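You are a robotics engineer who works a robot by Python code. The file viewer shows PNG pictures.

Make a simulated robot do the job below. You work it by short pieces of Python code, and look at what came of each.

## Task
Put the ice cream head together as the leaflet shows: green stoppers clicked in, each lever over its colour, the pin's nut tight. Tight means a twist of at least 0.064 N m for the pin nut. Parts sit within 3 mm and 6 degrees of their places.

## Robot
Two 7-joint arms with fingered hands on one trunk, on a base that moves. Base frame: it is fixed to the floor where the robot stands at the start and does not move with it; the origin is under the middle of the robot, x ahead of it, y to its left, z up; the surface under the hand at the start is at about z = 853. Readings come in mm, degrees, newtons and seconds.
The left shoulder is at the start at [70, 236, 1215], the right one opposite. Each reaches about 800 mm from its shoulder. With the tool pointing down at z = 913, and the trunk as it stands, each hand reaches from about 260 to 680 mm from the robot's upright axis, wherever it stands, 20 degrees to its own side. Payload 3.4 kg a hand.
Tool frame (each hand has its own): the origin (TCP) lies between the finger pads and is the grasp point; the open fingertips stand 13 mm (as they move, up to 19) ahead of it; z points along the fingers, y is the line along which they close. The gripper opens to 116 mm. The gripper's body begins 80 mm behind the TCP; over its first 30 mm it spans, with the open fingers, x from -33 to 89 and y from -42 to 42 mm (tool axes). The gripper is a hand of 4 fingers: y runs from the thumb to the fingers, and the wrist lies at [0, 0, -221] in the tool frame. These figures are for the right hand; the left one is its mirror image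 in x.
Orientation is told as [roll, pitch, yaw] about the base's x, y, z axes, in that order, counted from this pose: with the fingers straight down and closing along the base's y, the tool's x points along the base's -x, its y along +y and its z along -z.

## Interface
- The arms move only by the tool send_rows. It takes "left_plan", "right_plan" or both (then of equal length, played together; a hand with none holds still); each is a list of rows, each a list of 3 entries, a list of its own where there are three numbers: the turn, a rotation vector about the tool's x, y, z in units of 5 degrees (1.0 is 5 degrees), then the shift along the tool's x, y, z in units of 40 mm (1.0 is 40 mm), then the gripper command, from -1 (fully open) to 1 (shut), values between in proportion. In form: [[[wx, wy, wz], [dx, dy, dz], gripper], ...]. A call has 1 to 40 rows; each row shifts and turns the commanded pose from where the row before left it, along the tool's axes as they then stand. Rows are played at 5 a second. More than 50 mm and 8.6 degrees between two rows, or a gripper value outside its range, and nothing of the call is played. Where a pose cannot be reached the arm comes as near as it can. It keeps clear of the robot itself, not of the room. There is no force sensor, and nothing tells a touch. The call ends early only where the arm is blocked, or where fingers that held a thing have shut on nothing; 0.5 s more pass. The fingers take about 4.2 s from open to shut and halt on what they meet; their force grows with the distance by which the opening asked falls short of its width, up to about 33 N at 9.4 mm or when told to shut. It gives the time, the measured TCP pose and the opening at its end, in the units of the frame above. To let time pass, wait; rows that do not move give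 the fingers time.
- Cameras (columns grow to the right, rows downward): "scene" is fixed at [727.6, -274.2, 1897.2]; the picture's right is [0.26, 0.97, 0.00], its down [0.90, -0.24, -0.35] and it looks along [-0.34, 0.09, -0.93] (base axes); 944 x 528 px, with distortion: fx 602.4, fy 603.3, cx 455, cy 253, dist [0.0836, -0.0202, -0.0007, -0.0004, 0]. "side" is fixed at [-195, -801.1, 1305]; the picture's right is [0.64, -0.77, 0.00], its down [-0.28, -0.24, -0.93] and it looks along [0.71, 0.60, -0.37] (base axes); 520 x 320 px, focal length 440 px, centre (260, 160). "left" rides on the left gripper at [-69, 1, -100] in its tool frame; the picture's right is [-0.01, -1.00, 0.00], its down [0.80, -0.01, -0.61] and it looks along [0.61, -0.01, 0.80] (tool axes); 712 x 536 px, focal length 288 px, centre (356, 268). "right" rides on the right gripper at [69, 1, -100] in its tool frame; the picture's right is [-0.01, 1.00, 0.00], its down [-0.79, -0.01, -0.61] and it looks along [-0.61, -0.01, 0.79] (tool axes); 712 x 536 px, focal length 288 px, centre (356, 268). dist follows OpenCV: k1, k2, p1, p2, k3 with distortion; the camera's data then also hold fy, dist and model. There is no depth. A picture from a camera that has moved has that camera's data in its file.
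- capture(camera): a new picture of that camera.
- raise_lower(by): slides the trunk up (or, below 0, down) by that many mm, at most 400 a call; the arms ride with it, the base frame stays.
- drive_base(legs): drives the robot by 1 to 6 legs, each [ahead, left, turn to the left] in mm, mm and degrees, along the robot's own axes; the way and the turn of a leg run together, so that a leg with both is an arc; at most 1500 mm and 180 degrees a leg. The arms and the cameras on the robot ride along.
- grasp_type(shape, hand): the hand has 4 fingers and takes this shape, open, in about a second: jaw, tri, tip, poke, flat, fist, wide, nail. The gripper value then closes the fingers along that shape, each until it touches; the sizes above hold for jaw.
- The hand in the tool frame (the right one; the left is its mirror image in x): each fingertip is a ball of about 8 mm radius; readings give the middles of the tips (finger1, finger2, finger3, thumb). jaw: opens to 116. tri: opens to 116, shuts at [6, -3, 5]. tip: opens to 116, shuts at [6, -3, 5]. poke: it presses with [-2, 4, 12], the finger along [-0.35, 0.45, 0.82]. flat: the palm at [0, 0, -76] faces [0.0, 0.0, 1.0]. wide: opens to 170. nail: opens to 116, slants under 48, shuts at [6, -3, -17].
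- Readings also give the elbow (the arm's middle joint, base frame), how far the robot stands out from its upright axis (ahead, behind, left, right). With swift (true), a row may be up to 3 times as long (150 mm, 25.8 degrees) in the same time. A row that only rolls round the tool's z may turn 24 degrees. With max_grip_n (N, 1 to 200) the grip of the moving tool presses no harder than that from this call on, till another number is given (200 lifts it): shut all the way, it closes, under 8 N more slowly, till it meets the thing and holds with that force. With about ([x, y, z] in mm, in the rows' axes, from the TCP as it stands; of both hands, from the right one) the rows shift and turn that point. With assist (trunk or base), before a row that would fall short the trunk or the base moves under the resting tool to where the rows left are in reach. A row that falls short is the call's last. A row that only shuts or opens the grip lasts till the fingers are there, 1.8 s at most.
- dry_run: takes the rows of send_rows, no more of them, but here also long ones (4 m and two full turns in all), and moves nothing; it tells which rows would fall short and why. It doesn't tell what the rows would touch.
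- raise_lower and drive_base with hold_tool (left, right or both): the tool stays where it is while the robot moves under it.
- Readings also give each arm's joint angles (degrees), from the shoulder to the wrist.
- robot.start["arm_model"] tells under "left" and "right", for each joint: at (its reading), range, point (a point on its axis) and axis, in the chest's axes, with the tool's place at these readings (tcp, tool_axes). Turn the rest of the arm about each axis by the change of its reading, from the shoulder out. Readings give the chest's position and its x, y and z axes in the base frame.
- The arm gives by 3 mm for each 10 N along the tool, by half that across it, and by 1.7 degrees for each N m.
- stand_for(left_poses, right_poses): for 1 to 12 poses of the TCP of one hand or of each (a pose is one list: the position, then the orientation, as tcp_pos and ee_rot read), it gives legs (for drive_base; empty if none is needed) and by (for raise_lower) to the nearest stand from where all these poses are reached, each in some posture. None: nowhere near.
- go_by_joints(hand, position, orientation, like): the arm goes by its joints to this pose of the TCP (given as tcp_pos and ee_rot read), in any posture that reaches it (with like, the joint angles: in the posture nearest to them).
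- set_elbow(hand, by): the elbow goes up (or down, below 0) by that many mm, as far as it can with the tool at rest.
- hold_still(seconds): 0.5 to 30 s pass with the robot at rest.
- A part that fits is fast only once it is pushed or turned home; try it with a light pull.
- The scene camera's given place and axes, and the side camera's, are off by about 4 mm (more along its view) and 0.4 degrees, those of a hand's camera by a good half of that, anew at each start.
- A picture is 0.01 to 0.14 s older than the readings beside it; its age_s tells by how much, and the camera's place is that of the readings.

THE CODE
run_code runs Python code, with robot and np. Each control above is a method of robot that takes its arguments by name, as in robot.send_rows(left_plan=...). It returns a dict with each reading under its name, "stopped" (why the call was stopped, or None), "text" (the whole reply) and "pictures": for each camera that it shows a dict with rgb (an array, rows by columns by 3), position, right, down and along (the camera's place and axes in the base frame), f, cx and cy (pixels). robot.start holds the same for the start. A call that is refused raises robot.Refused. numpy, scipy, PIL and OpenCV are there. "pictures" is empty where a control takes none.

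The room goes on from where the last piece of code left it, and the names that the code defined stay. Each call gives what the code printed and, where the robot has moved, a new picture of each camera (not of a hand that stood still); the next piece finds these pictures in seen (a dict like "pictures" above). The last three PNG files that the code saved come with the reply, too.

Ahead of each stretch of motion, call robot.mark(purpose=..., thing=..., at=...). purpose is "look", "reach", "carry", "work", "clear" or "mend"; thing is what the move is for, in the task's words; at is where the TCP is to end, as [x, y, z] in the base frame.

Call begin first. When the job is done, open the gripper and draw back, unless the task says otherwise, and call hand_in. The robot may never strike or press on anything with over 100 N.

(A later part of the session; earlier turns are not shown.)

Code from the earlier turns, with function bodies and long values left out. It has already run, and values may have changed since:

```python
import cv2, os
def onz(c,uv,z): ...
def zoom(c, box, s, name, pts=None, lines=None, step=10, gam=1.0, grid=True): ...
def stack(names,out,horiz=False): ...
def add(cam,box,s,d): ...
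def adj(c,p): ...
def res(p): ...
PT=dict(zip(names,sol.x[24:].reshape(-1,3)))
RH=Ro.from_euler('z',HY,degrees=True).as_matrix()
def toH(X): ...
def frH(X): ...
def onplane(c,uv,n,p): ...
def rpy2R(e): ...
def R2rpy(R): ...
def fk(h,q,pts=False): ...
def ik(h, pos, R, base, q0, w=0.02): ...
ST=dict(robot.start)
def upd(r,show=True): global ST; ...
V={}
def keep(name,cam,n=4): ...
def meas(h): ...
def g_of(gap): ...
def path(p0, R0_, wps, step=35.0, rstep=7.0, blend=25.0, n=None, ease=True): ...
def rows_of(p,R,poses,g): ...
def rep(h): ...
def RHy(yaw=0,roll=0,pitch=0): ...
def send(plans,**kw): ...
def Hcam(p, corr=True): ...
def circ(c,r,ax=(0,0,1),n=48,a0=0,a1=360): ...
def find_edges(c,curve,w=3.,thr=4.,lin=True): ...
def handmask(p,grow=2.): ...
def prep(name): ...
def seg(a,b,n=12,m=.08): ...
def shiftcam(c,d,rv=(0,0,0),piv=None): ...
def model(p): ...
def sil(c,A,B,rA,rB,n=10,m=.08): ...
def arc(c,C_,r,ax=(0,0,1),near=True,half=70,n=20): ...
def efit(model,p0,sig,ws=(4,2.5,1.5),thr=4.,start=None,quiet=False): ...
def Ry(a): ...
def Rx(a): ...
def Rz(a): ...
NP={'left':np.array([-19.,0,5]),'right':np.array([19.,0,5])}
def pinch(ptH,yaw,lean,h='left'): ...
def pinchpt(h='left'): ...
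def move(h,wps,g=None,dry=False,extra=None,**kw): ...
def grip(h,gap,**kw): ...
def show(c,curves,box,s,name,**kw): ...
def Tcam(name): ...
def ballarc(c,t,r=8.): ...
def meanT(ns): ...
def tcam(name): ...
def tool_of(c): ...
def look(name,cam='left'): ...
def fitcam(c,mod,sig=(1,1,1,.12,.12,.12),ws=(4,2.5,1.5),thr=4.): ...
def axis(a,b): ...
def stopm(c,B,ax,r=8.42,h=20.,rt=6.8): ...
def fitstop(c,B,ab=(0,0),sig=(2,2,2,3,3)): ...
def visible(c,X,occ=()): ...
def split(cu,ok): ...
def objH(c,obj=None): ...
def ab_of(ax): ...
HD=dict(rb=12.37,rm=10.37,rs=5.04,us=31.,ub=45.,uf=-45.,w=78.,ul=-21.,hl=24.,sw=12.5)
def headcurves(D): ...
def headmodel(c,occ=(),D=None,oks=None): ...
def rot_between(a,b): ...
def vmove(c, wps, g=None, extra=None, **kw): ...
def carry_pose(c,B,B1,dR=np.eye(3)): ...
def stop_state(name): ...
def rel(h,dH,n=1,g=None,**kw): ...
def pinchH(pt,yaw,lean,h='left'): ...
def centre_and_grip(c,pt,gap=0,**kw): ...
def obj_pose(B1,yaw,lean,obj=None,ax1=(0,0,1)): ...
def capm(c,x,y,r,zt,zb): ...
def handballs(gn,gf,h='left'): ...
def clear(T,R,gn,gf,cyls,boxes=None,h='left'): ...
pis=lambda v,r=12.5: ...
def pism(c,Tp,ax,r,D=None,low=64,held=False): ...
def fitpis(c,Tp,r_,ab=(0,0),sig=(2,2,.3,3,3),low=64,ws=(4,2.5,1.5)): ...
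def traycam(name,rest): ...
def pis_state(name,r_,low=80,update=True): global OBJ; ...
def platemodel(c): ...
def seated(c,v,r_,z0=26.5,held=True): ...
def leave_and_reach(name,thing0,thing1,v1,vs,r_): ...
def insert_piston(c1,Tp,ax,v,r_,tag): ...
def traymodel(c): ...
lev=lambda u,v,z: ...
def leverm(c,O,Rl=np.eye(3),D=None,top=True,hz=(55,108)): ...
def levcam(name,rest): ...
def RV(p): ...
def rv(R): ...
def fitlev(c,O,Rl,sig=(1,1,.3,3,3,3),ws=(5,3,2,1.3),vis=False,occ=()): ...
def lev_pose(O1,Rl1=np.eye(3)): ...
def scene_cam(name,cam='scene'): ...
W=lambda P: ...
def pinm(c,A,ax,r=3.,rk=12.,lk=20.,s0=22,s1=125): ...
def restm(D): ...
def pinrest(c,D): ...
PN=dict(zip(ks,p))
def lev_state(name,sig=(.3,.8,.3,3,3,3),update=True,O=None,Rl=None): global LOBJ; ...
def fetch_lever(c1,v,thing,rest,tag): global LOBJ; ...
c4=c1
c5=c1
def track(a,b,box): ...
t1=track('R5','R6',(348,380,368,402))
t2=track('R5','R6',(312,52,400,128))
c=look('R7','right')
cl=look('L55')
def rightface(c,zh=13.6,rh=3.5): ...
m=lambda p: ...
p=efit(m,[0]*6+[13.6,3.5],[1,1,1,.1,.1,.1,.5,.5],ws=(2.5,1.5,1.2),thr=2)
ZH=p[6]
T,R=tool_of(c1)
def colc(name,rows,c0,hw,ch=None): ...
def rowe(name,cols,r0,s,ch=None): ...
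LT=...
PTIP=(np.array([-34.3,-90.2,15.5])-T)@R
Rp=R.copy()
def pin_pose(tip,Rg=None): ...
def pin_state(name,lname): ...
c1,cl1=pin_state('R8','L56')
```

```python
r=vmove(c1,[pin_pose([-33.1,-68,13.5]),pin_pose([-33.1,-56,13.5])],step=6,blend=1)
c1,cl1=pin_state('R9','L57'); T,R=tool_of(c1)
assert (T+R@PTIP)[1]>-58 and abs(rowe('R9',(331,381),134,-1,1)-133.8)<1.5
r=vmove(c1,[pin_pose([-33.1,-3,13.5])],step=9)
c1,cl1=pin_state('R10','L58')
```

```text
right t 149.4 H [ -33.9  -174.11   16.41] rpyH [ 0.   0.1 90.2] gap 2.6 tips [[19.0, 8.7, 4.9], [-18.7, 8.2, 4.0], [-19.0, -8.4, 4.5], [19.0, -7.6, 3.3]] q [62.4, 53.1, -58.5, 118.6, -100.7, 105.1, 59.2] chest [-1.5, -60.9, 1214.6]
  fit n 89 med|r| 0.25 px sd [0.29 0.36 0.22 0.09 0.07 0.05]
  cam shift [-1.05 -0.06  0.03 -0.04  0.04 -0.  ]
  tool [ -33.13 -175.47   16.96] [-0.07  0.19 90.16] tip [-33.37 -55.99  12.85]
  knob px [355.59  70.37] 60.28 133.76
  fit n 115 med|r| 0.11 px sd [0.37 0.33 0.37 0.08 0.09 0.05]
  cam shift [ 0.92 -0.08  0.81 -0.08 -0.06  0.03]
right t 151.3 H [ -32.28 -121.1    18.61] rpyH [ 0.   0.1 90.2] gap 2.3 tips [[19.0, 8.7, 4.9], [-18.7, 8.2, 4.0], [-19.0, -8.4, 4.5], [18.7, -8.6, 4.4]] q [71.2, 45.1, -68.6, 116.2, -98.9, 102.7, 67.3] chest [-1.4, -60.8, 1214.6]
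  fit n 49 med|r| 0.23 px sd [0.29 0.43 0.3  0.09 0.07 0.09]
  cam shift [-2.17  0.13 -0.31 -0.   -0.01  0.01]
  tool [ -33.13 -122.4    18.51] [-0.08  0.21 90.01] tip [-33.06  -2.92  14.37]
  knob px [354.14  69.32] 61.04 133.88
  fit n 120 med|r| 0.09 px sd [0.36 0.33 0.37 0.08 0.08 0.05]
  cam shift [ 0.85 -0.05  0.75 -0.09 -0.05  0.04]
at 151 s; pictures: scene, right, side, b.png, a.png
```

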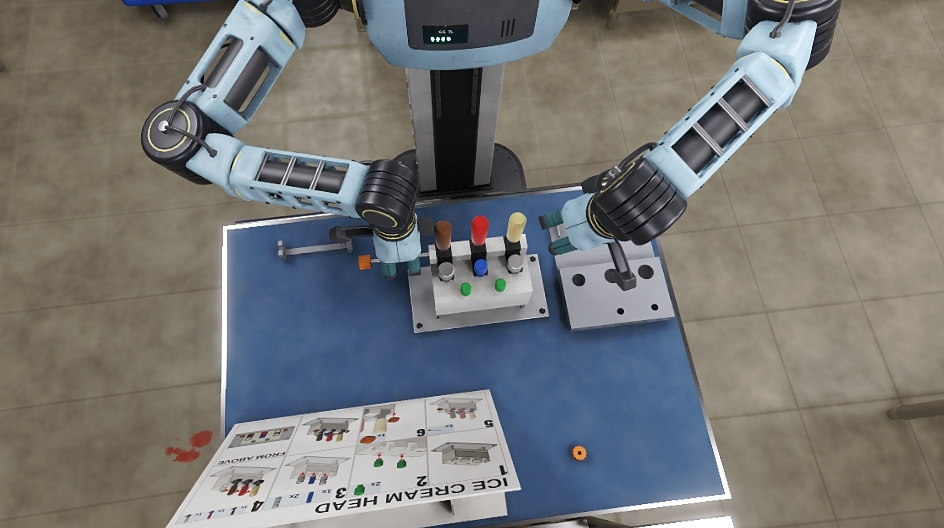

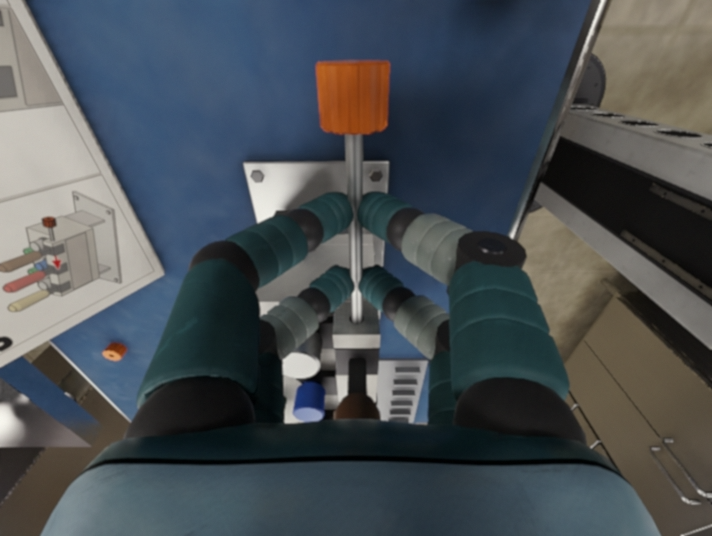

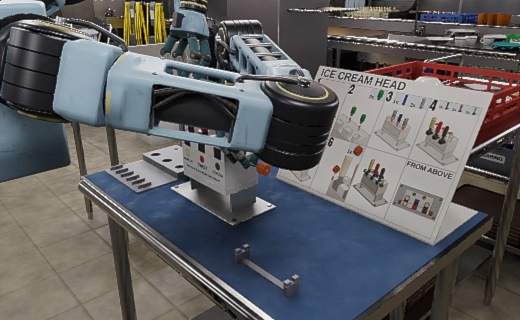

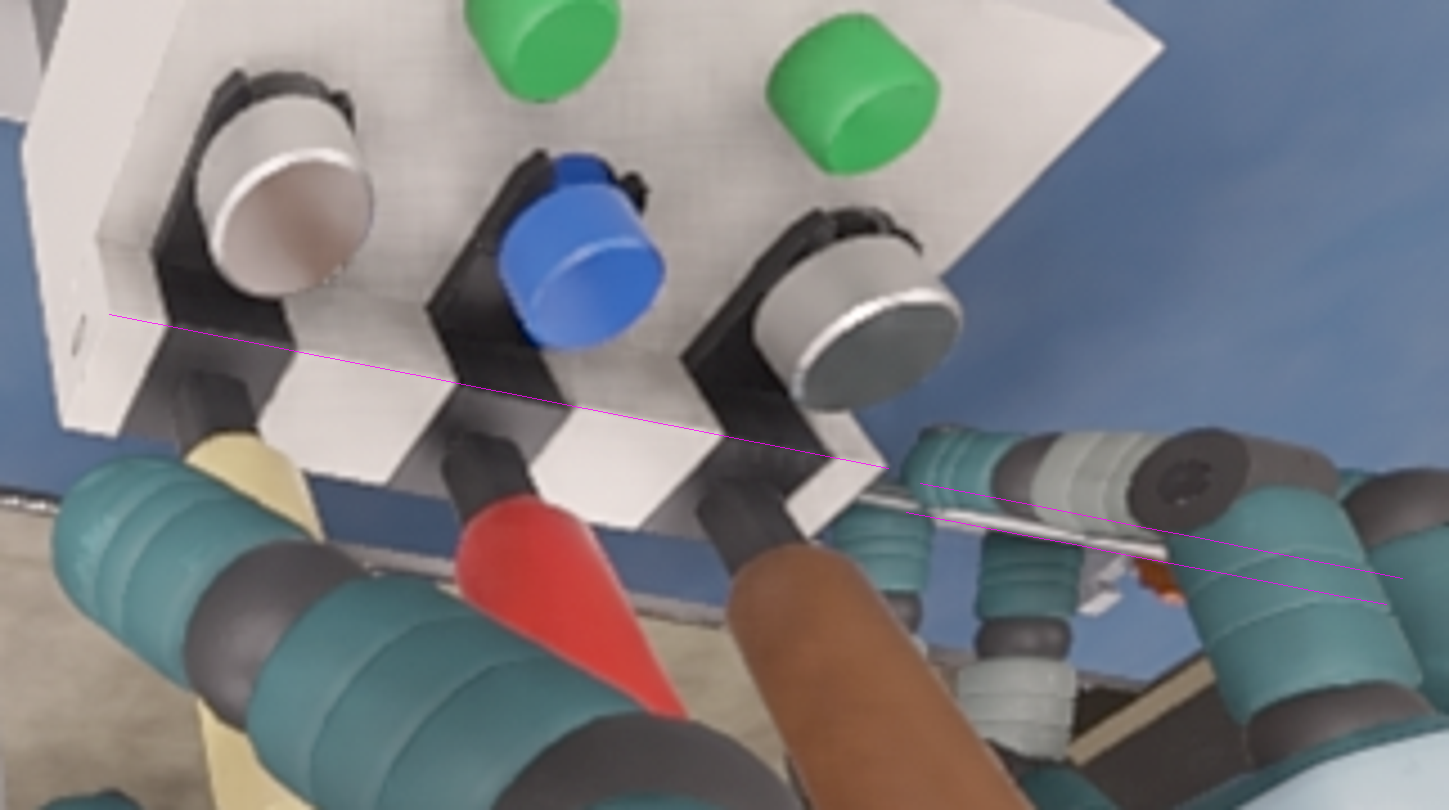

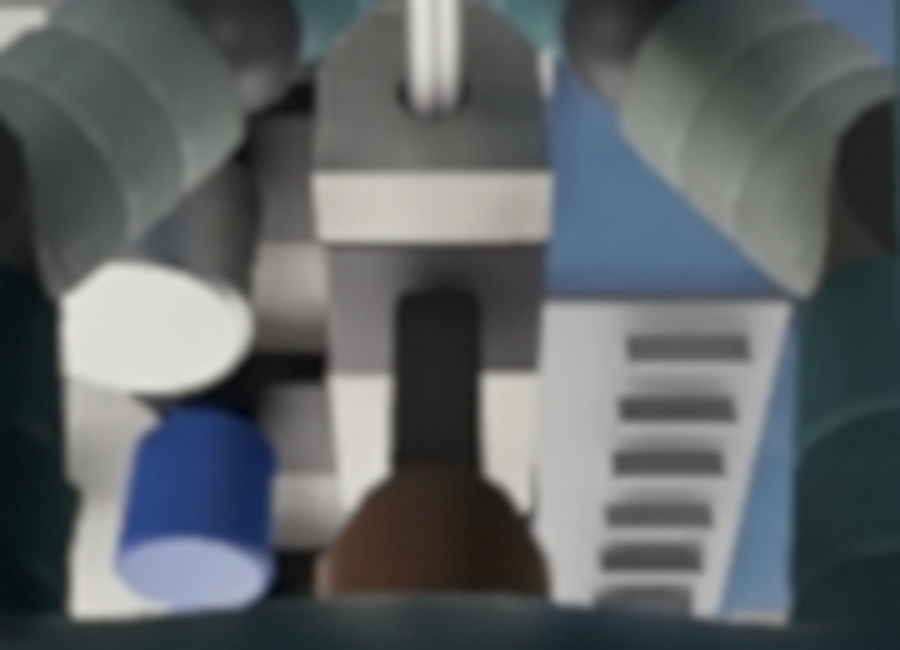

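```python
robot.mark(purpose='reach',thing="pin's knob",at=frH([-33,-201,17.5]).tolist())
r=grip('right',38)
RR=rpy2R([0,0,90])
r=vmove(c1,[(np.array([-32.6,-201.5,17.6]),RR)],step=22)
def knob_state(name,vk):
    c=look(name,'right'); A=np.array([-33,vk,13.5])
    def mod(c):
        o=[]
        for x in rightface(c,13.5,3.36)[1:]+[seg([60,-119.5,-120.8],[60,0,-120.8],14),seg([45,-78,-60],[45,-78,0],12),seg([18,-78,0],[45,-78,0],8),seg([-45,-42.5,24],[-21,-42.5,24],8),seg([-45,-78,24],[-45,-12.5,24],12),seg([45,-78,0],[45,0,0],12)]: o+=split(x,visible(c,x,[(A,np.array([-33,-78,13.5]),3.2),(A-[0,20,0],A,12)] if vk<-79 else [(A-[0,20,0],A,12)]))
        return o
    c1=fitcam(c,mod,sig=(1,1,1,.1,.1,.1),ws=(4,2,1.3),thr=2); T,R=tool_of(c1); print('  tool',T,R2rpy(R))
    m=lambda p:[(c1,x) for x in sil(c1,p[:3]-[0,19.7,0],p[:3],11.2,11.2,10,.08)+[arc(c1,p[:3],11.2,(0,1,0),half=50),arc(c1,p[:3]-[0,19.7,0],11.2,(0,1,0),near=False,half=60)]]
    q=efit(m,A,[.5,3,.5],ws=(6,3,1.5)); print('  knob face',q)
    show(c1,[x for _,x in m(q)],(270,200,450,380),5,'a.png',gam=.8)
    return c1,q
c1,q=knob_state('R11',-170.4)
```

```text
right t 152.5 H [ -32.28 -121.1    19.11] rpyH [ 0.   0.1 90.2] gap 38.4 tips [[18.3, 26.1, 4.7], [-18.7, 27.3, 4.5], [-19.0, -26.9, 5.1], [19.2, -27.7, 4.3]] q [71.2, 45.1, -68.6, 116.2, -98.9, 102.7, 67.2] chest [-1.5, -60.8, 1214.6]
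right t 154.0 H [ -32.66 -200.08   16.71] rpyH [-0.2 -0.3 90.2] gap 38.5 tips [[18.3, 26.1, 4.7], [-18.7, 27.3, 4.5], [-19.0, -26.9, 5.1], [19.2, -27.7, 4.3]] q [68.4, 60.1, -65.3, 119.0, -96.7, 99.7, 55.6] chest [-1.9, -61.3, 1214.6]
  fit n 113 med|r| 0.23 px sd [0.31 0.35 0.25 0.09 0.07 0.06]
  cam shift [-0.33 -0.44 -0.18 -0.02 -0.06 -0.  ]
  tool [ -33.24 -202.03   17.39] [-0.07 -0.25 90.23]
  fit n 44 med|r| 0.38 px sd [0.11 0.34 0.42]
  knob face [ -33.13 -171.08   13.66]
at 154 s; pictures: scene, right, side, a.png
```

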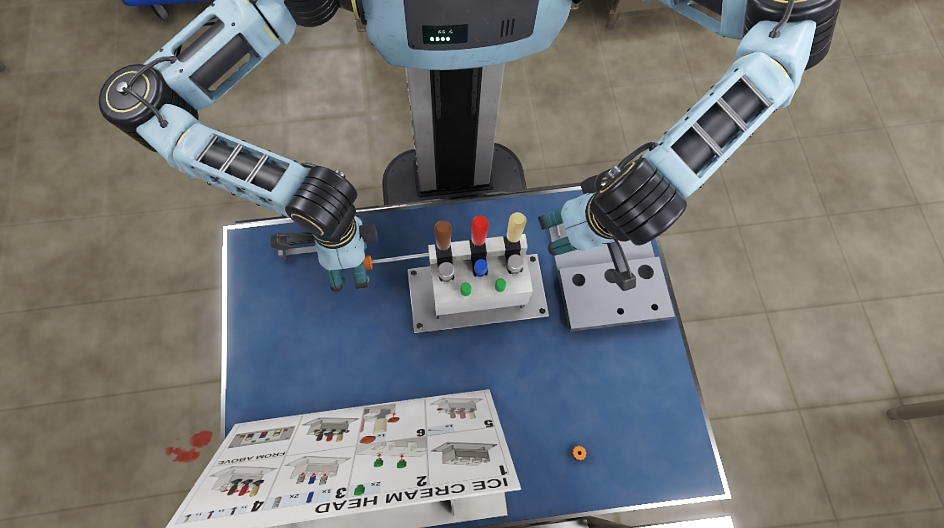

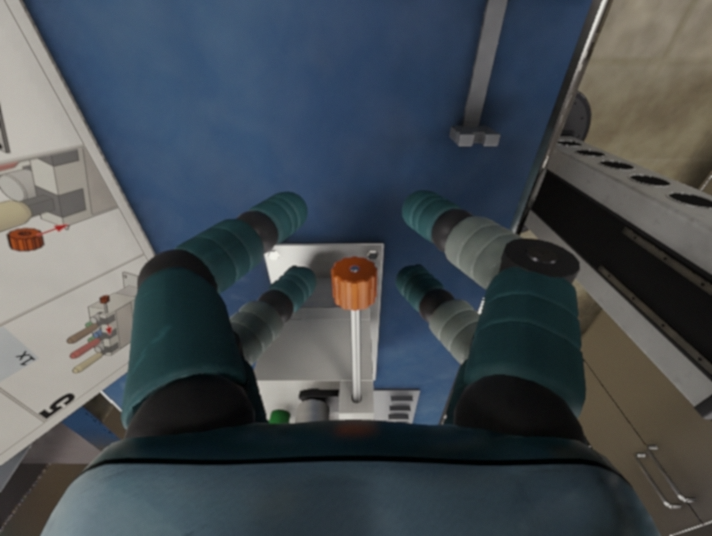

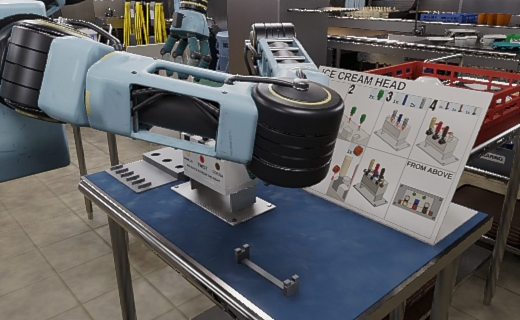

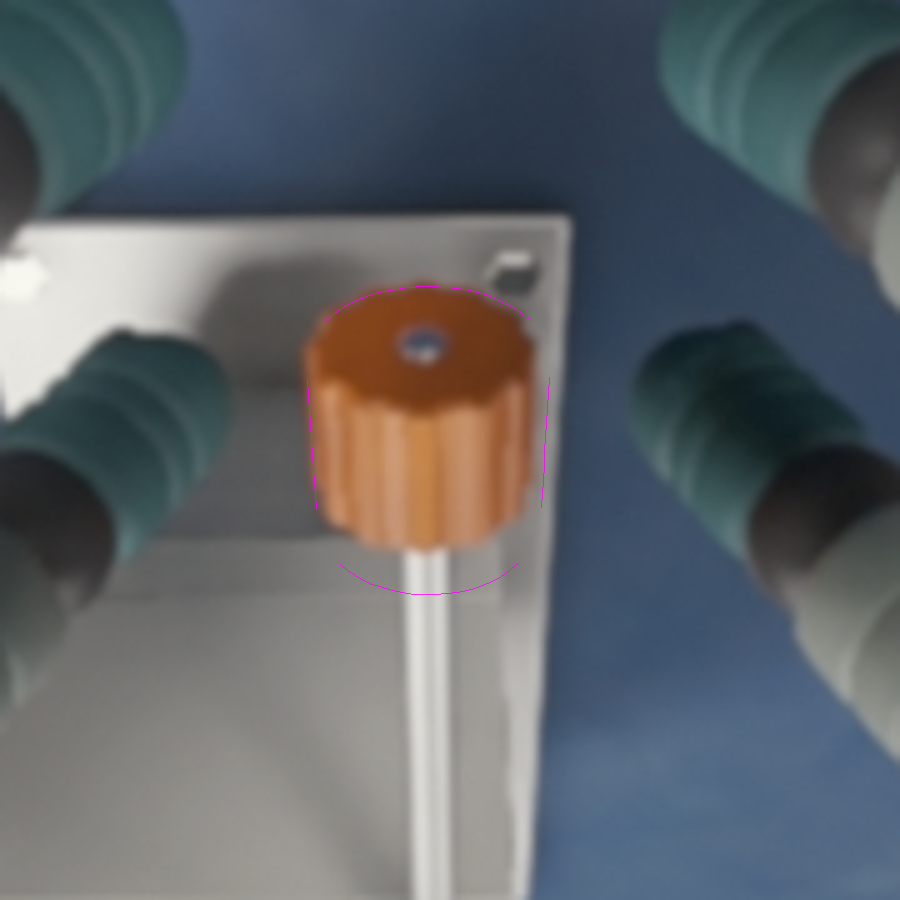

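```python
c4['mask']=None
m=lambda p:[(c4,x) for x in sil(c4,[p[0],p[1]-p[2],-101.3],[p[0],p[1],-101.3],p[3],p[3],10,.08)+[arc(c4,[p[0],p[1],-101.3],p[3],(0,1,0),half=50),arc(c4,[p[0],p[1]-p[2],-101.3],p[3],(0,1,0),half=60)]]
pk=efit(m,[-120,-351.8,18,11.2],[2]*4); print(pk); LK,RK=pk[2],pk[3]; LP=-182.5-pk[1]
def fitknob(c1,A,sig=(1,1,4)):
    m=lambda p:[(c1,x) for x in sil(c1,p[:3]-[0,LK,0],p[:3],RK,RK,10,.08)+[arc(c1,p[:3],RK,(0,1,0),half=50),circ(p[:3]-[0,LK,0],RK,(0,1,0),36)]]
    q=efit(m,A,sig,ws=(5,3,1.5)); print('  knob face',q)
    show(c1,[x for _,x in m(q)],(270,200,450,380),5,'a.png',gam=.8); return q
q=fitknob(c1,[-33,-2.9-LP,10.5],(1,.4,4)); print(LP)
cs_=scene_cam('S2','side'); show(cs_,[circ([-33,-2.9-LP-LK,13.5],RK,(0,1,0)),circ([-33,-2.9-LP,13.5],RK,(0,1,0))],(230,140,300,200),12,'b.png',gam=.7)
```

```text
fit n 60 med|r| 0.17 px sd [0.06 0.06 0.07 0.06]
[-120.09 -351.79   17.97   11.07]
  fit n 76 med|r| 0.36 px sd [0.07 0.33 0.34]
  knob face [ -32.51 -171.91    9.18]
169.28505983100706
at 154 s; pictures: a.png, b.png
```

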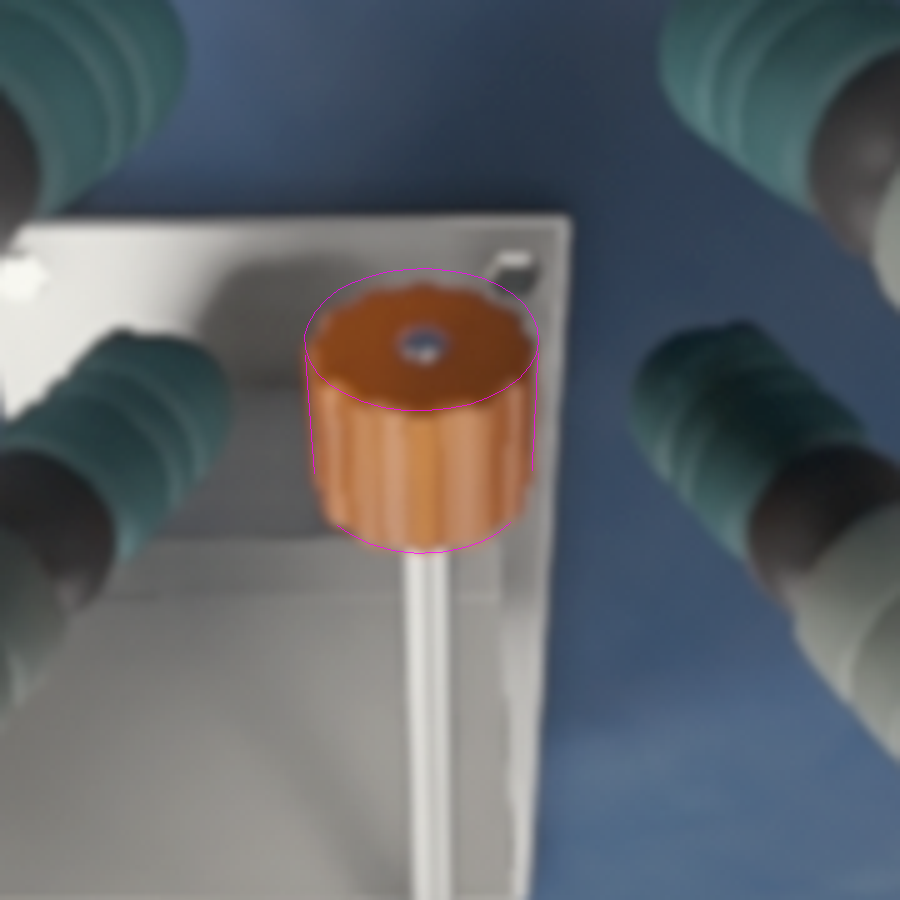

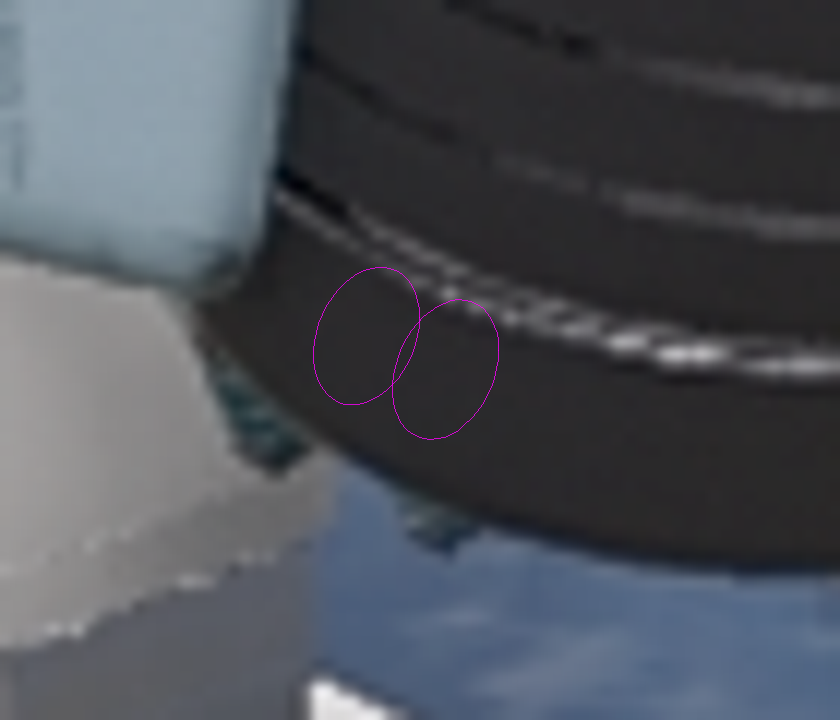

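```python
T,R=tool_of(c1); d=R.T@(np.array([-32.4,-202,13.1])-T)
r=send({'right':[[[0,0,0],(d/40).tolist(),g_of(34)],[[0,0,0],[0,0,0],1.0]]},max_grip_n=20)
def rcam(name,vk):
    c=look(name,'right'); A=np.array([-33,vk,13.5])
    def mod(c):
        o=[]
        for x in rightface(c,13.5,3.36)[1:]+[seg([60,-119.5,-120.8],[60,0,-120.8],14),seg([45,-78,-60],[45,-78,0],12),seg([18,-78,0],[45,-78,0],8),seg([-45,-42.5,24],[-21,-42.5,24],8),seg([-45,-78,24],[-45,-12.5,24],12),seg([45,-78,0],[45,0,0],12)]: o+=split(x,visible(c,x,[(A,np.array([-33,-77,13.5]),3.2),(A-[0,18,0],A,12)]))
        return o
    c1=fitcam(c,mod,sig=(1,1,1,.1,.1,.1),ws=(4,2,1.3),thr=2); T,R=tool_of(c1); print('  tool',T,R2rpy(R)); return c1
def lview(lname):
    cl=look(lname); cl1=fitcam(cl,headmodel,ws=(4,2,1.5))
    show(cl1,[np.array([[-21,-78,24.5],[-21,78,24.5]])],(370,90,692,270),4.5,'b.png',gam=.7); return cl1
c1=rcam('R12',-172); T,R=tool_of(c1); print(T)
robot.mark(purpose='work',thing='pin',at=frH([-33,-108,17.5]).tolist())
z1=T[2]+4.3
r=vmove(c1,[(np.array([-32.9,-199,z1]),R),(np.array([-32.9,-178,z1]),R)],step=7,blend=2)
c1=rcam('R13',-148); zoom(c1,(270,200,450,400),4,'a.png',gam=.8,grid=False); cl1=lview('L59')
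print(track('R12','R13',(338,285,372,305)))
```

```text
right t 156.4 H [ -30.47 -200.59   11.81] rpyH [ 0.  -0.3 90.1] gap 2.9 tips [[19.1, 7.8, 4.5], [-19.3, 16.5, 4.5], [-18.5, -15.7, 5.1], [19.2, -4.5, 4.7]] q [68.0, 59.9, -65.7, 118.7, -97.3, 99.3, 55.5] chest [-1.7, -61.1, 1214.6]
  fit n 94 med|r| 0.15 px sd [0.3  0.35 0.28 0.09 0.06 0.05]
  cam shift [-0.41 -0.32 -0.27 -0.02  0.02 -0.04]
  tool [ -31.97 -201.37   12.34] [-0.1  -0.12 90.16]
[ -31.97 -201.37   12.34]
right t 158.0 H [ -31.55 -176.51   16.21] rpyH [-0.  -0.2 90.1] gap 4.4 tips [[18.3, 7.4, 3.9], [-19.3, 16.5, 4.5], [-18.5, -15.7, 5.1], [19.1, -6.7, 4.2]] q [69.0, 55.6, -66.1, 118.4, -97.6, 100.8, 59.2] chest [-1.6, -61.0, 1214.6]
  fit n 99 med|r| 0.24 px sd [0.28 0.36 0.21 0.09 0.06 0.05]
  cam shift [-0.62 -0.33  0.22 -0.01 -0.06  0.11]
  tool [ -32.23 -178.48   16.48] [-0.15 -0.07 90.08]
  fit n 116 med|r| 0.09 px sd [0.37 0.33 0.37 0.08 0.08 0.05]
  cam shift [ 0.89 -0.07  0.89 -0.07 -0.06  0.02]
(array([0.12, 1.  ]), 1.0)
at 158 s; pictures: scene, right, side, a.png, b.png
```

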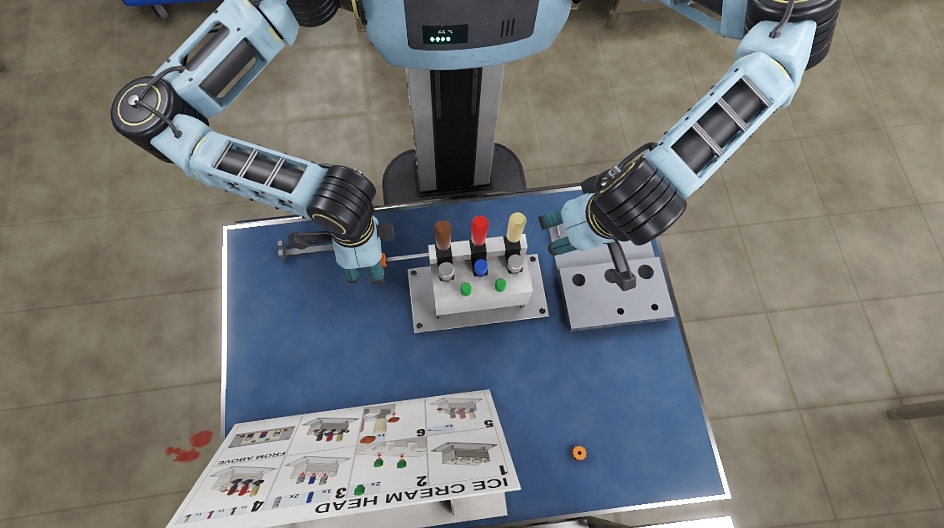

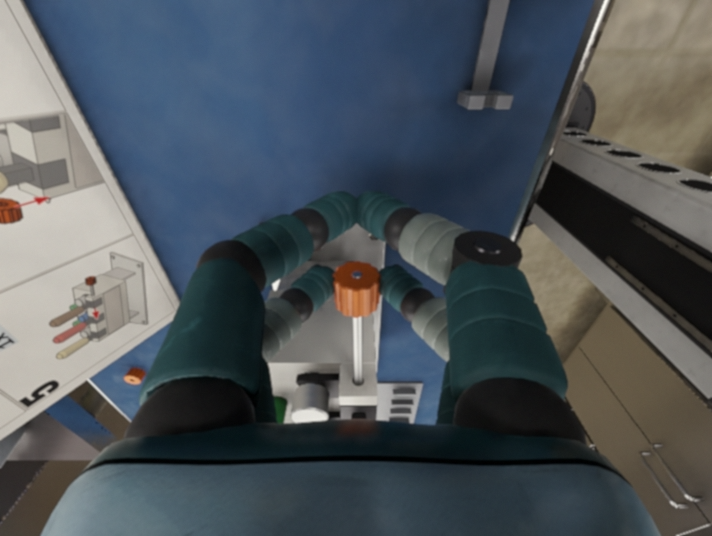

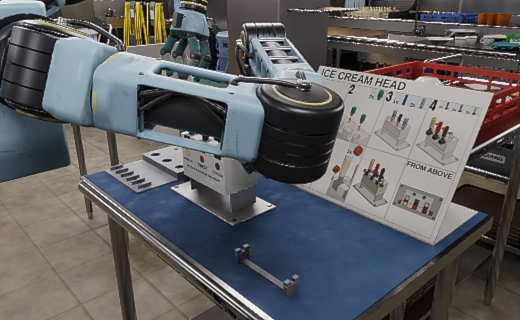

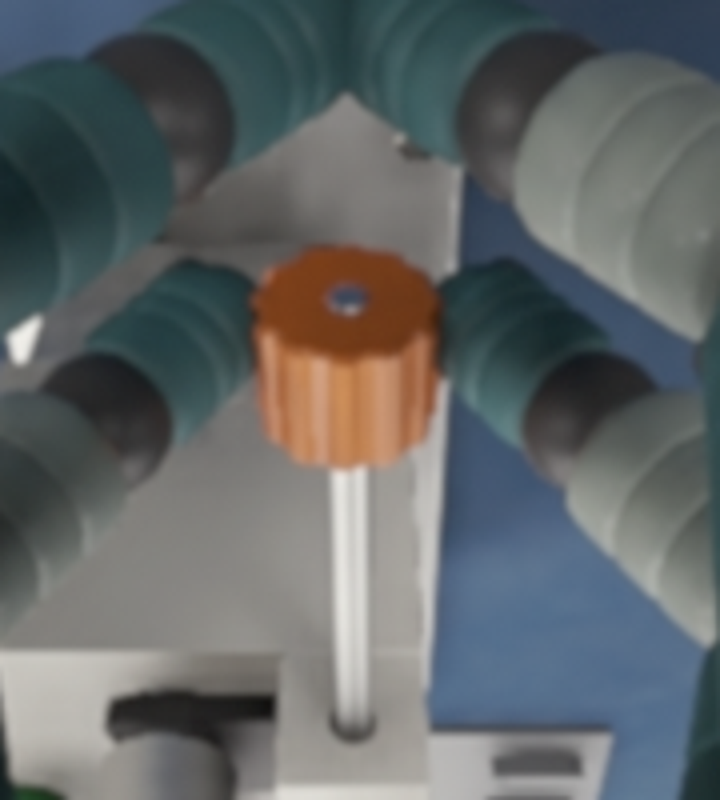

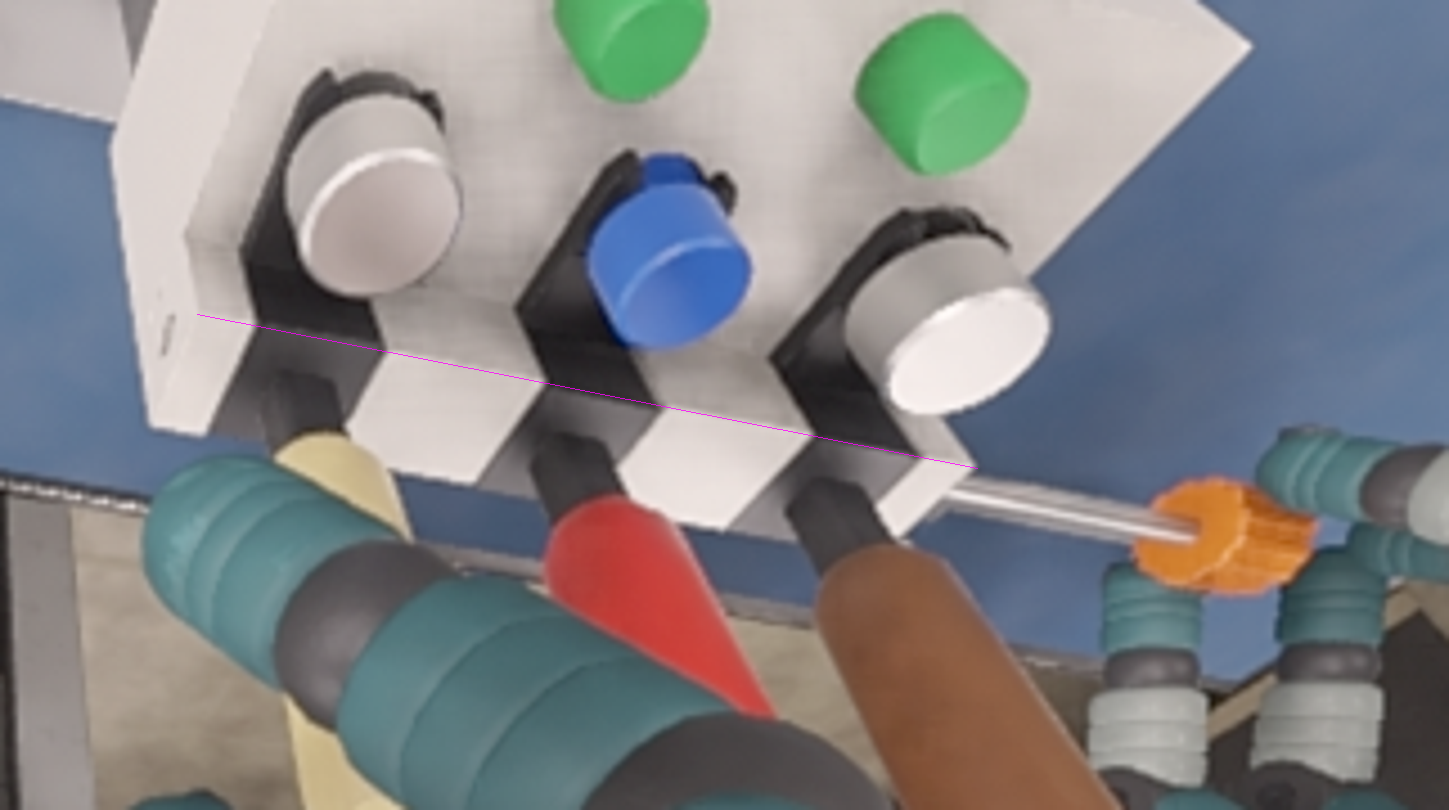

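```python
T,R=tool_of(c1)
r=vmove(c1,[(np.array([-32.4,-146,16.6]),R)],step=9)
c1=rcam('R14',-116); T,R=tool_of(c1); tk=track('R13','R14',(338,285,372,305)); print(tk)
assert T[1]>-148 and np.abs(tk[0]).max()<2
r=vmove(c1,[(np.array([-32.4,-107.2,16.6]),R)],step=8)
c1=rcam('R15',-78.2); print(track('R13','R15',(338,285,372,305)))
zoom(c1,(270,200,450,400),4,'a.png',gam=.8,grid=False); cl1=lview('L60')
```

```text
right t 159.3 H [ -32.08 -143.88   17.01] rpyH [-0.  -0.2 90.1] gap 4.9 tips [[18.3, 7.4, 3.9], [-19.3, 16.5, 4.5], [-18.5, -15.7, 5.1], [19.1, -6.7, 4.2]] q [69.8, 49.4, -67.2, 117.4, -98.7, 102.0, 64.0] chest [-1.5, -60.8, 1214.6]
  fit n 111 med|r| 0.26 px sd [0.25 0.35 0.15 0.08 0.06 0.05]
  cam shift [-0.74 -1.15  0.18 -0.05 -0.06 -0.  ]
  tool [ -32.35 -144.83   16.62] [-0.13  0.02 90.14]
(array([0., 0.]), 1.0)
right t 161.0 H [ -32.76 -107.23   18.31] rpyH [-0.  -0.2 90.1] gap 4.9 tips [[18.3, 7.4, 3.9], [-19.3, 16.5, 4.5], [-18.5, -15.7, 5.1], [19.1, -6.7, 4.2]] q [70.8, 42.4, -68.5, 115.3, -99.6, 103.2, 68.7] chest [-1.3, -60.8, 1214.6]
  fit n 58 med|r| 0.16 px sd [0.28 0.4  0.21 0.09 0.06 0.09]
  cam shift [-0.24  0.43  0.14  0.01 -0.02 -0.02]
  tool [ -32.58 -108.4    17.44] [-0.07  0.06 90.04]
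(array([ 0.  , -0.75]), 0.99)
  fit n 121 med|r| 0.10 px sd [0.37 0.33 0.37 0.08 0.08 0.05]
  cam shift [ 0.81 -0.04  0.76 -0.09 -0.07  0.03]
at 161 s; pictures: scene, right, side, a.png, b.png
```

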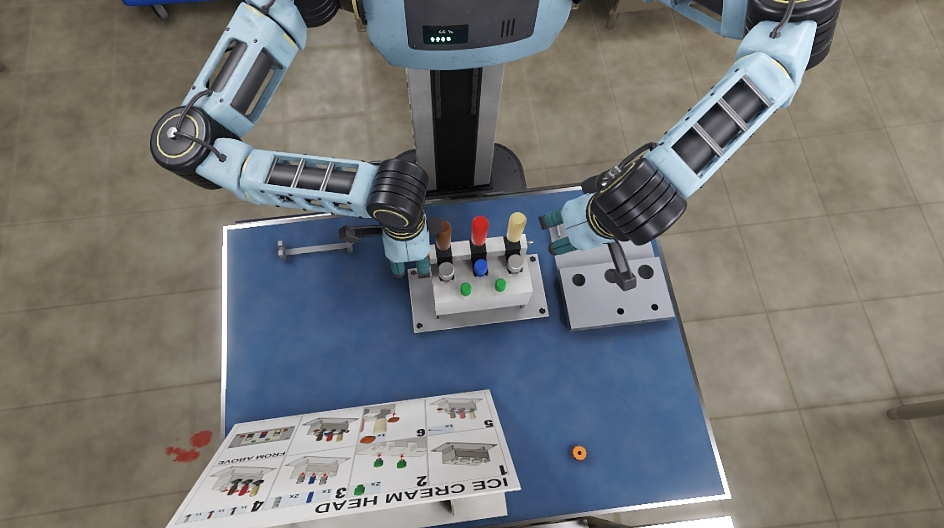

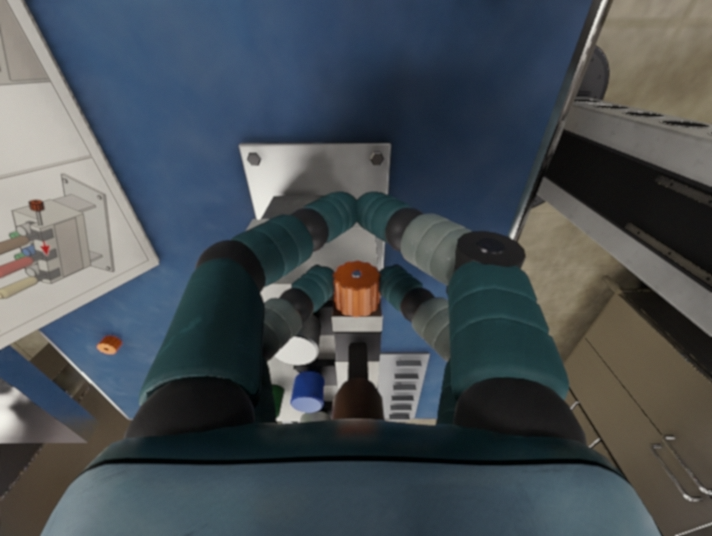

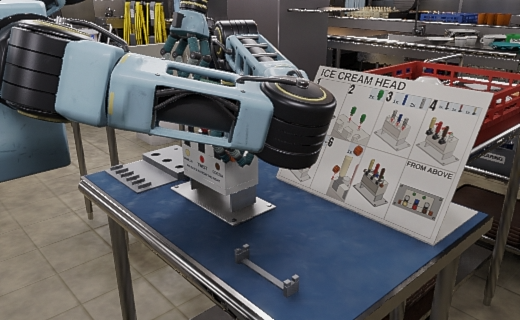

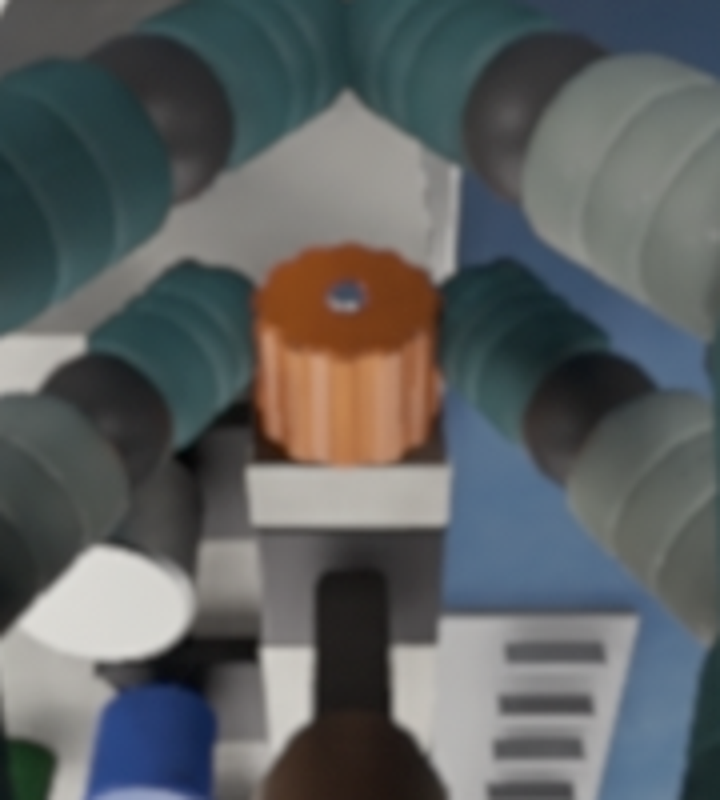

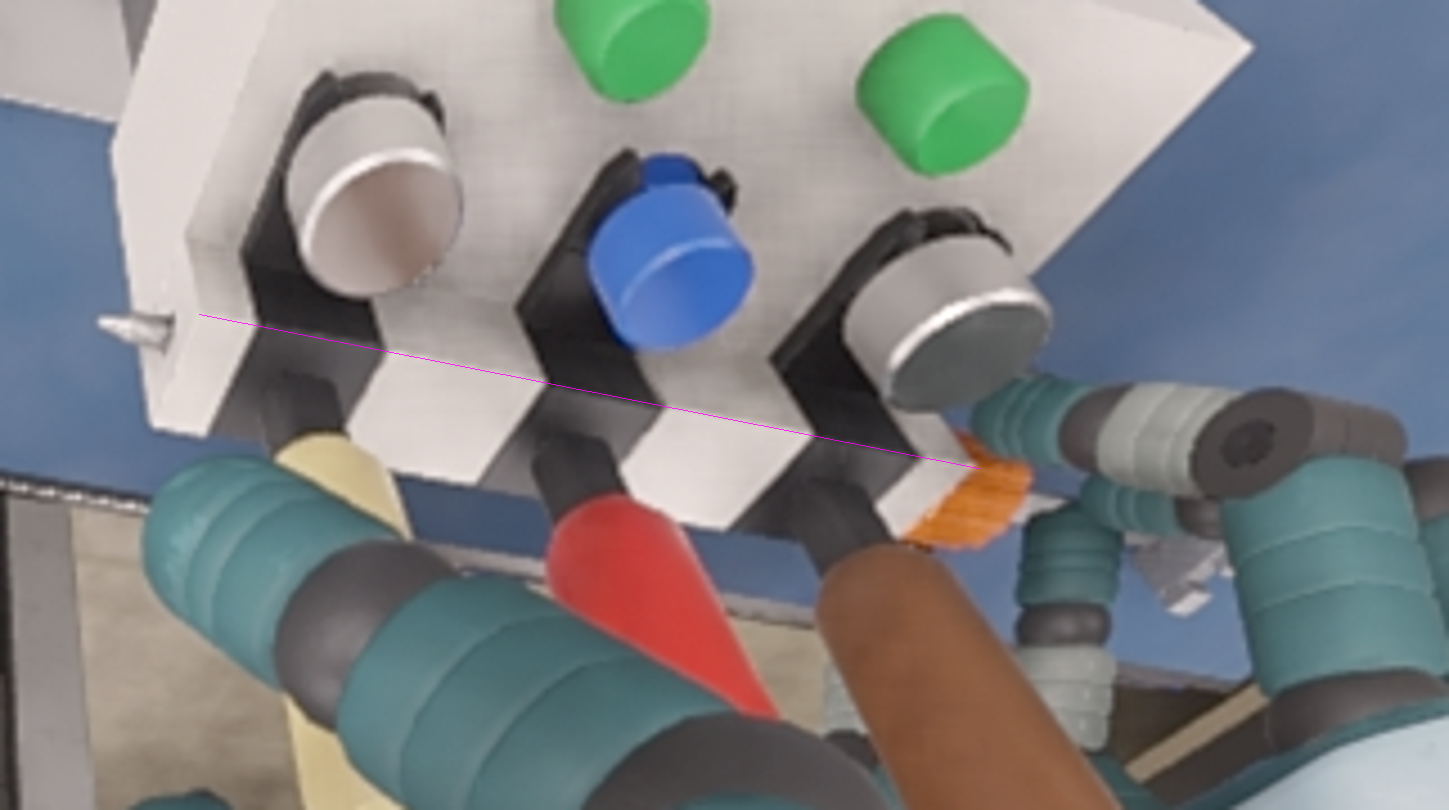

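```python
print('tip',onplane(cl1,(370+97/4.5,90+321/4.5),np.array([0,0,1.]),np.array([0,0,13.3])))
NUT=toH(PT['nut']); print(NUT)
def nutpose(face,phi,lean=5.,hgt=10.):
    # nut axis along -v; phi: turn about it (0: camera on top)
    Rn=np.array([[0,0,-1.],[-1,0,0],[0,-1,0]]); Rn=np.array([Rn[0],np.cross(Rn[2],Rn[0]),Rn[2]]).T@Rz(phi)
    R=Rn@Ry(lean); return np.array(face,float)+[0,hgt,0]-R@NP['left'],R
def toB(T,R): return frH(T).round(1).tolist()+R2rpy(RH@R).round(1).tolist()
Tr,Rr=tool_of(c1)
for yaw in(0,-45,45):
    Lp=[toB(*pinchH([NUT[0],NUT[1],-114.4],yaw,5)),toB(*nutpose([-33,80,13.5],0))]
    print(yaw,robot.stand_for(left_poses=Lp,right_poses=[toB(Tr,Rr)])['text'],'|',robot.stand_for(left_poses=Lp[:1])['text'])
qL=np.array(ST['left_joint angles']); qR=np.array(ST['right_joint angles'])
def stand(a,l,t,z=1215):
    h=np.radians(-8.); return (-3+a*np.cos(h)-l*np.sin(h),-61+a*np.sin(h)+l*np.cos(h),-8+t,z)
for s in [(0,0,-45),(60,0,-30),(100,0,-20),(130,0,-10),(150,0,0),(150,-60,0),(100,-60,-15),(60,-40,-25),(30,-40,-35)]:
    b=stand(*s); q1,e1=ik('left',*pinch([NUT[0],NUT[1],-114.4],0,5),b,qL); T_,R_=nutpose([-33,80,13.5],0); q2,e2=ik('left',frH(T_),RH@R_,b,np.array([60,90,-80,120,-170,50,0.])); q3,e3=ik('right',frH(Tr),RH@Rr,b,qR)
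    print(s,q1.round(0),round(e1,1),q2.round(0),round(e2,1),q3.round(0),round(e3,1))
print(r['text'][-420:])
```

```text
tip [-32.73  91.51  13.3 ]
[ 288.16  124.42 -111.38]
0 legs: None
by: None | legs: [[0.0, 0.0, -60.0]]
by: -100.0
-45 legs: None
by: None | legs: [[0.0, 0.0, -60.0]]
by: -100.0
45 legs: None
by: None | legs: [[0.0, 0.0, -60.0]]
by: -100.0
(0, 0, -45) [  94.   70. -124.   58.  -69.   70.  -62.] 0.0 [  65.  125. -130.  119. -163.  -64.  -66.] 0.0 [ 90. -22. -90.  60. -90.  89.  37.] 6.4
(60, 0, -30) [  94.   53. -123.   66.  -71.   69.  -52.] 0.0 [  58.  111. -120.  128. -163.  -52.  -69.] 0.0 [  76.    6.  -77.   98. -103.  103.   59.] 0.0
(100, 0, -20) [  93.   40. -121.   67.  -72.   68.  -48.] 0.0 [  44.  101. -104.  131. -163.  -46.  -70.] 0.0 [  72.   22.  -75.  118. -101.  105.   72.] 0.0
(130, 0, -10) [  91.   26. -119.   62.  -71.   70.  -48.] 0.0 [ -42.   96.  -16.  132. -163.  -41.  -68.] 0.2 [ 69.  37. -72. 134. -98. 105.  84.] 0.0
(150, 0, 0) [  88.    9. -117.   51.  -70.   72.  -52.] 0.0 [  93.   74. -146.  130. -163.  -38.  -65.] 0.6 [ 63.  47. -66. 143. -96. 108.  92.] 15.3
(150, -60, 0) [  90.   19. -118.   57.  -71.   71.  -56.] 0.0 [  88.   76. -146.  120. -163.  -52.  -67.] 32.7 [ 68.  34. -73. 140. -98. 107. 102.] 0.0
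(100, -60, -15) [  92.   39. -120.   63.  -71.   70.  -56.] 0.0 [  13.  102.  -73.  124. -163.  -57.  -68.] 0.0 [  72.   16.  -76.  117. -101.  106.   82.] 0.0
(60, -40, -25) [  92.   48. -121.   60.  -70.   70.  -58.] 0.0 [  45.  108. -106.  123. -163.  -58.  -67.] 0.0 [  75.    5.  -77.  100. -103.  103.   66.] 0.0
(30, -40, -35) [  94.   62. -123.   61.  -70.   70.  -61.] 0.0 [  56.  117. -121.  119. -163.  -64.  -67.] 0.0 [  78.  -11.  -79.   79. -104.  101.   53.] 0.0
_joint angles: [70.8, 42.4, -68.5, 115.3, -99.6, 103.2, 68.7]
right_elbow: [214.5, -495.6, 1151.3]
right joints allow a turn about the tool's z of: [100.0, -240.0]
trunk travel left (down, up): [-721.0, 219.0]
robot x, y, heading: [-2.7, -60.8, -7.9]
stands out: [576.0, 263.0, 409.0, 471.0]
chest position: [-1.3, -60.8, 1214.6]
chest axes: [[0.9901, -0.1405, -0.0032], [0.1405, 0.9901, 0.0002], [0.0031, -0.0007, 1.0]]
at 161 s; pictures: scene, side
```

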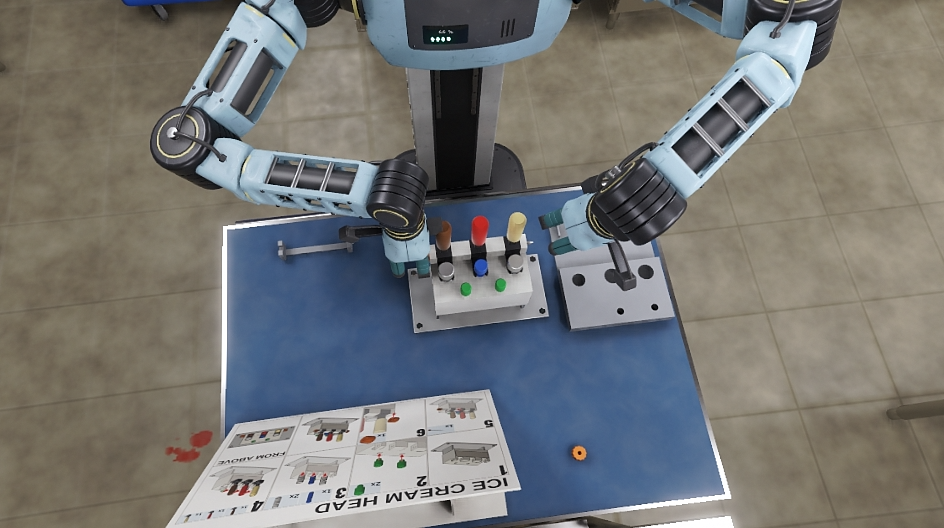

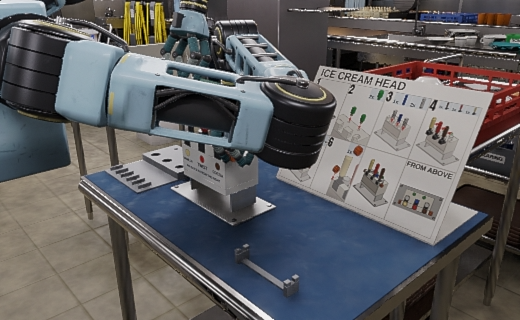

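```python
cs_=scene_cam('S3','side')
show(cs_,[np.array([[-150,320,z],[-150,-400,z]]) for z in(-300,-500,-700)]+[np.array([[-150,320,-130],[-150,320,-970]])],(0,150,520,320),2.8,'a.png',gam=.55)
cs2=scene_cam('S4'); 
for uv in((385,170),(524,165),(500,145),(455,190)): print(onz(cs2,uv,-977+150))
print('axis',toH([-2.7,-60.8,0]))
def follow(h,T,R,wps,b,q):
    for T_,R_ in path(T,R,wps,step=60,rstep=15,ease=False):
        q,e=ik(h,frH(T_),RH@R_,b,q)
    return q,e
Tl,Rl_=tool_of(cl1)
for s in [(0,0,-35,1215),(0,-20,-35,1215),(0,-20,-34,1170),(0,-40,-34,1170)]:
    b=stand(*s); q0,e0=ik('left',frH(Tl),RH@Rl_,b,qL); P1=pinchH([NUT[0],NUT[1],-114.4],60,5)
    q1,e1=follow('left',Tl,Rl_,[P1],b,q0); P2=nutpose([-33,80,13.5],-45)
    q2,e2=follow('left',*P1,[P2],b,q1); q3,e3=ik('right',frH(Tr),RH@Rr,b,qR)
    print(s,q0.round(0),round(e0,1),'\n ',q1.round(0),round(e1,1),q2.round(0),round(e2,1),q3.round(0),round(e3,1))
```

```text
[-653.38 -182.74 -827.  ]
[-614.72  267.7  -827.  ]
[-697.89  201.47 -827.  ]
[-553.95   33.34 -827.  ]
axis [-446.91   27.71 -977.39]
(0, 0, -35, 1215) [ 122.   90. -100.  120.  -61.  112.   -6.] 0.0 
  [  83.   50. -108.   43.  -70.   71.   -6.] 0.0 [ 118.  146. -142.  119.  -37.   68. -150.] 0.0 [  79.  -10.  -78.   72. -104.   99.   44.] 0.0
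(0, -20, -35, 1215) [105.  94. -82. 120. -61. 114.  -9.] 0.1 
  [ 77.  54. -94.  44. -79.  75.  -7.] 0.0 [ 116.  146. -140.  117.  -34.   71. -152.] 0.0 [  80.  -13.  -78.   70. -104.   99.   45.] 0.0
(0, -20, -34, 1170) [ 169.   83. -143.  114.  -54.  114.   -8.] 13.7 
  [ 102.   49. -139.   48.  -50.   69.   -9.] 0.0 [ 114.  146. -133.  124.  -33.   71. -145.] 0.0 [  84.  -12.  -75.   71. -101.  103.   47.] 0.0
(0, -40, -34, 1170) [ 169.   82. -144.  112.  -55.  114.   -9.] 32.2 
  [ 102.   51. -139.   48.  -51.   69.  -11.] 0.0 [ 112.  146. -131.  121.  -31.   74. -147.] 0.0 [  84.  -15.  -75.   69. -101.  103.   48.] 0.0
at 161 s; pictures: a.png
```

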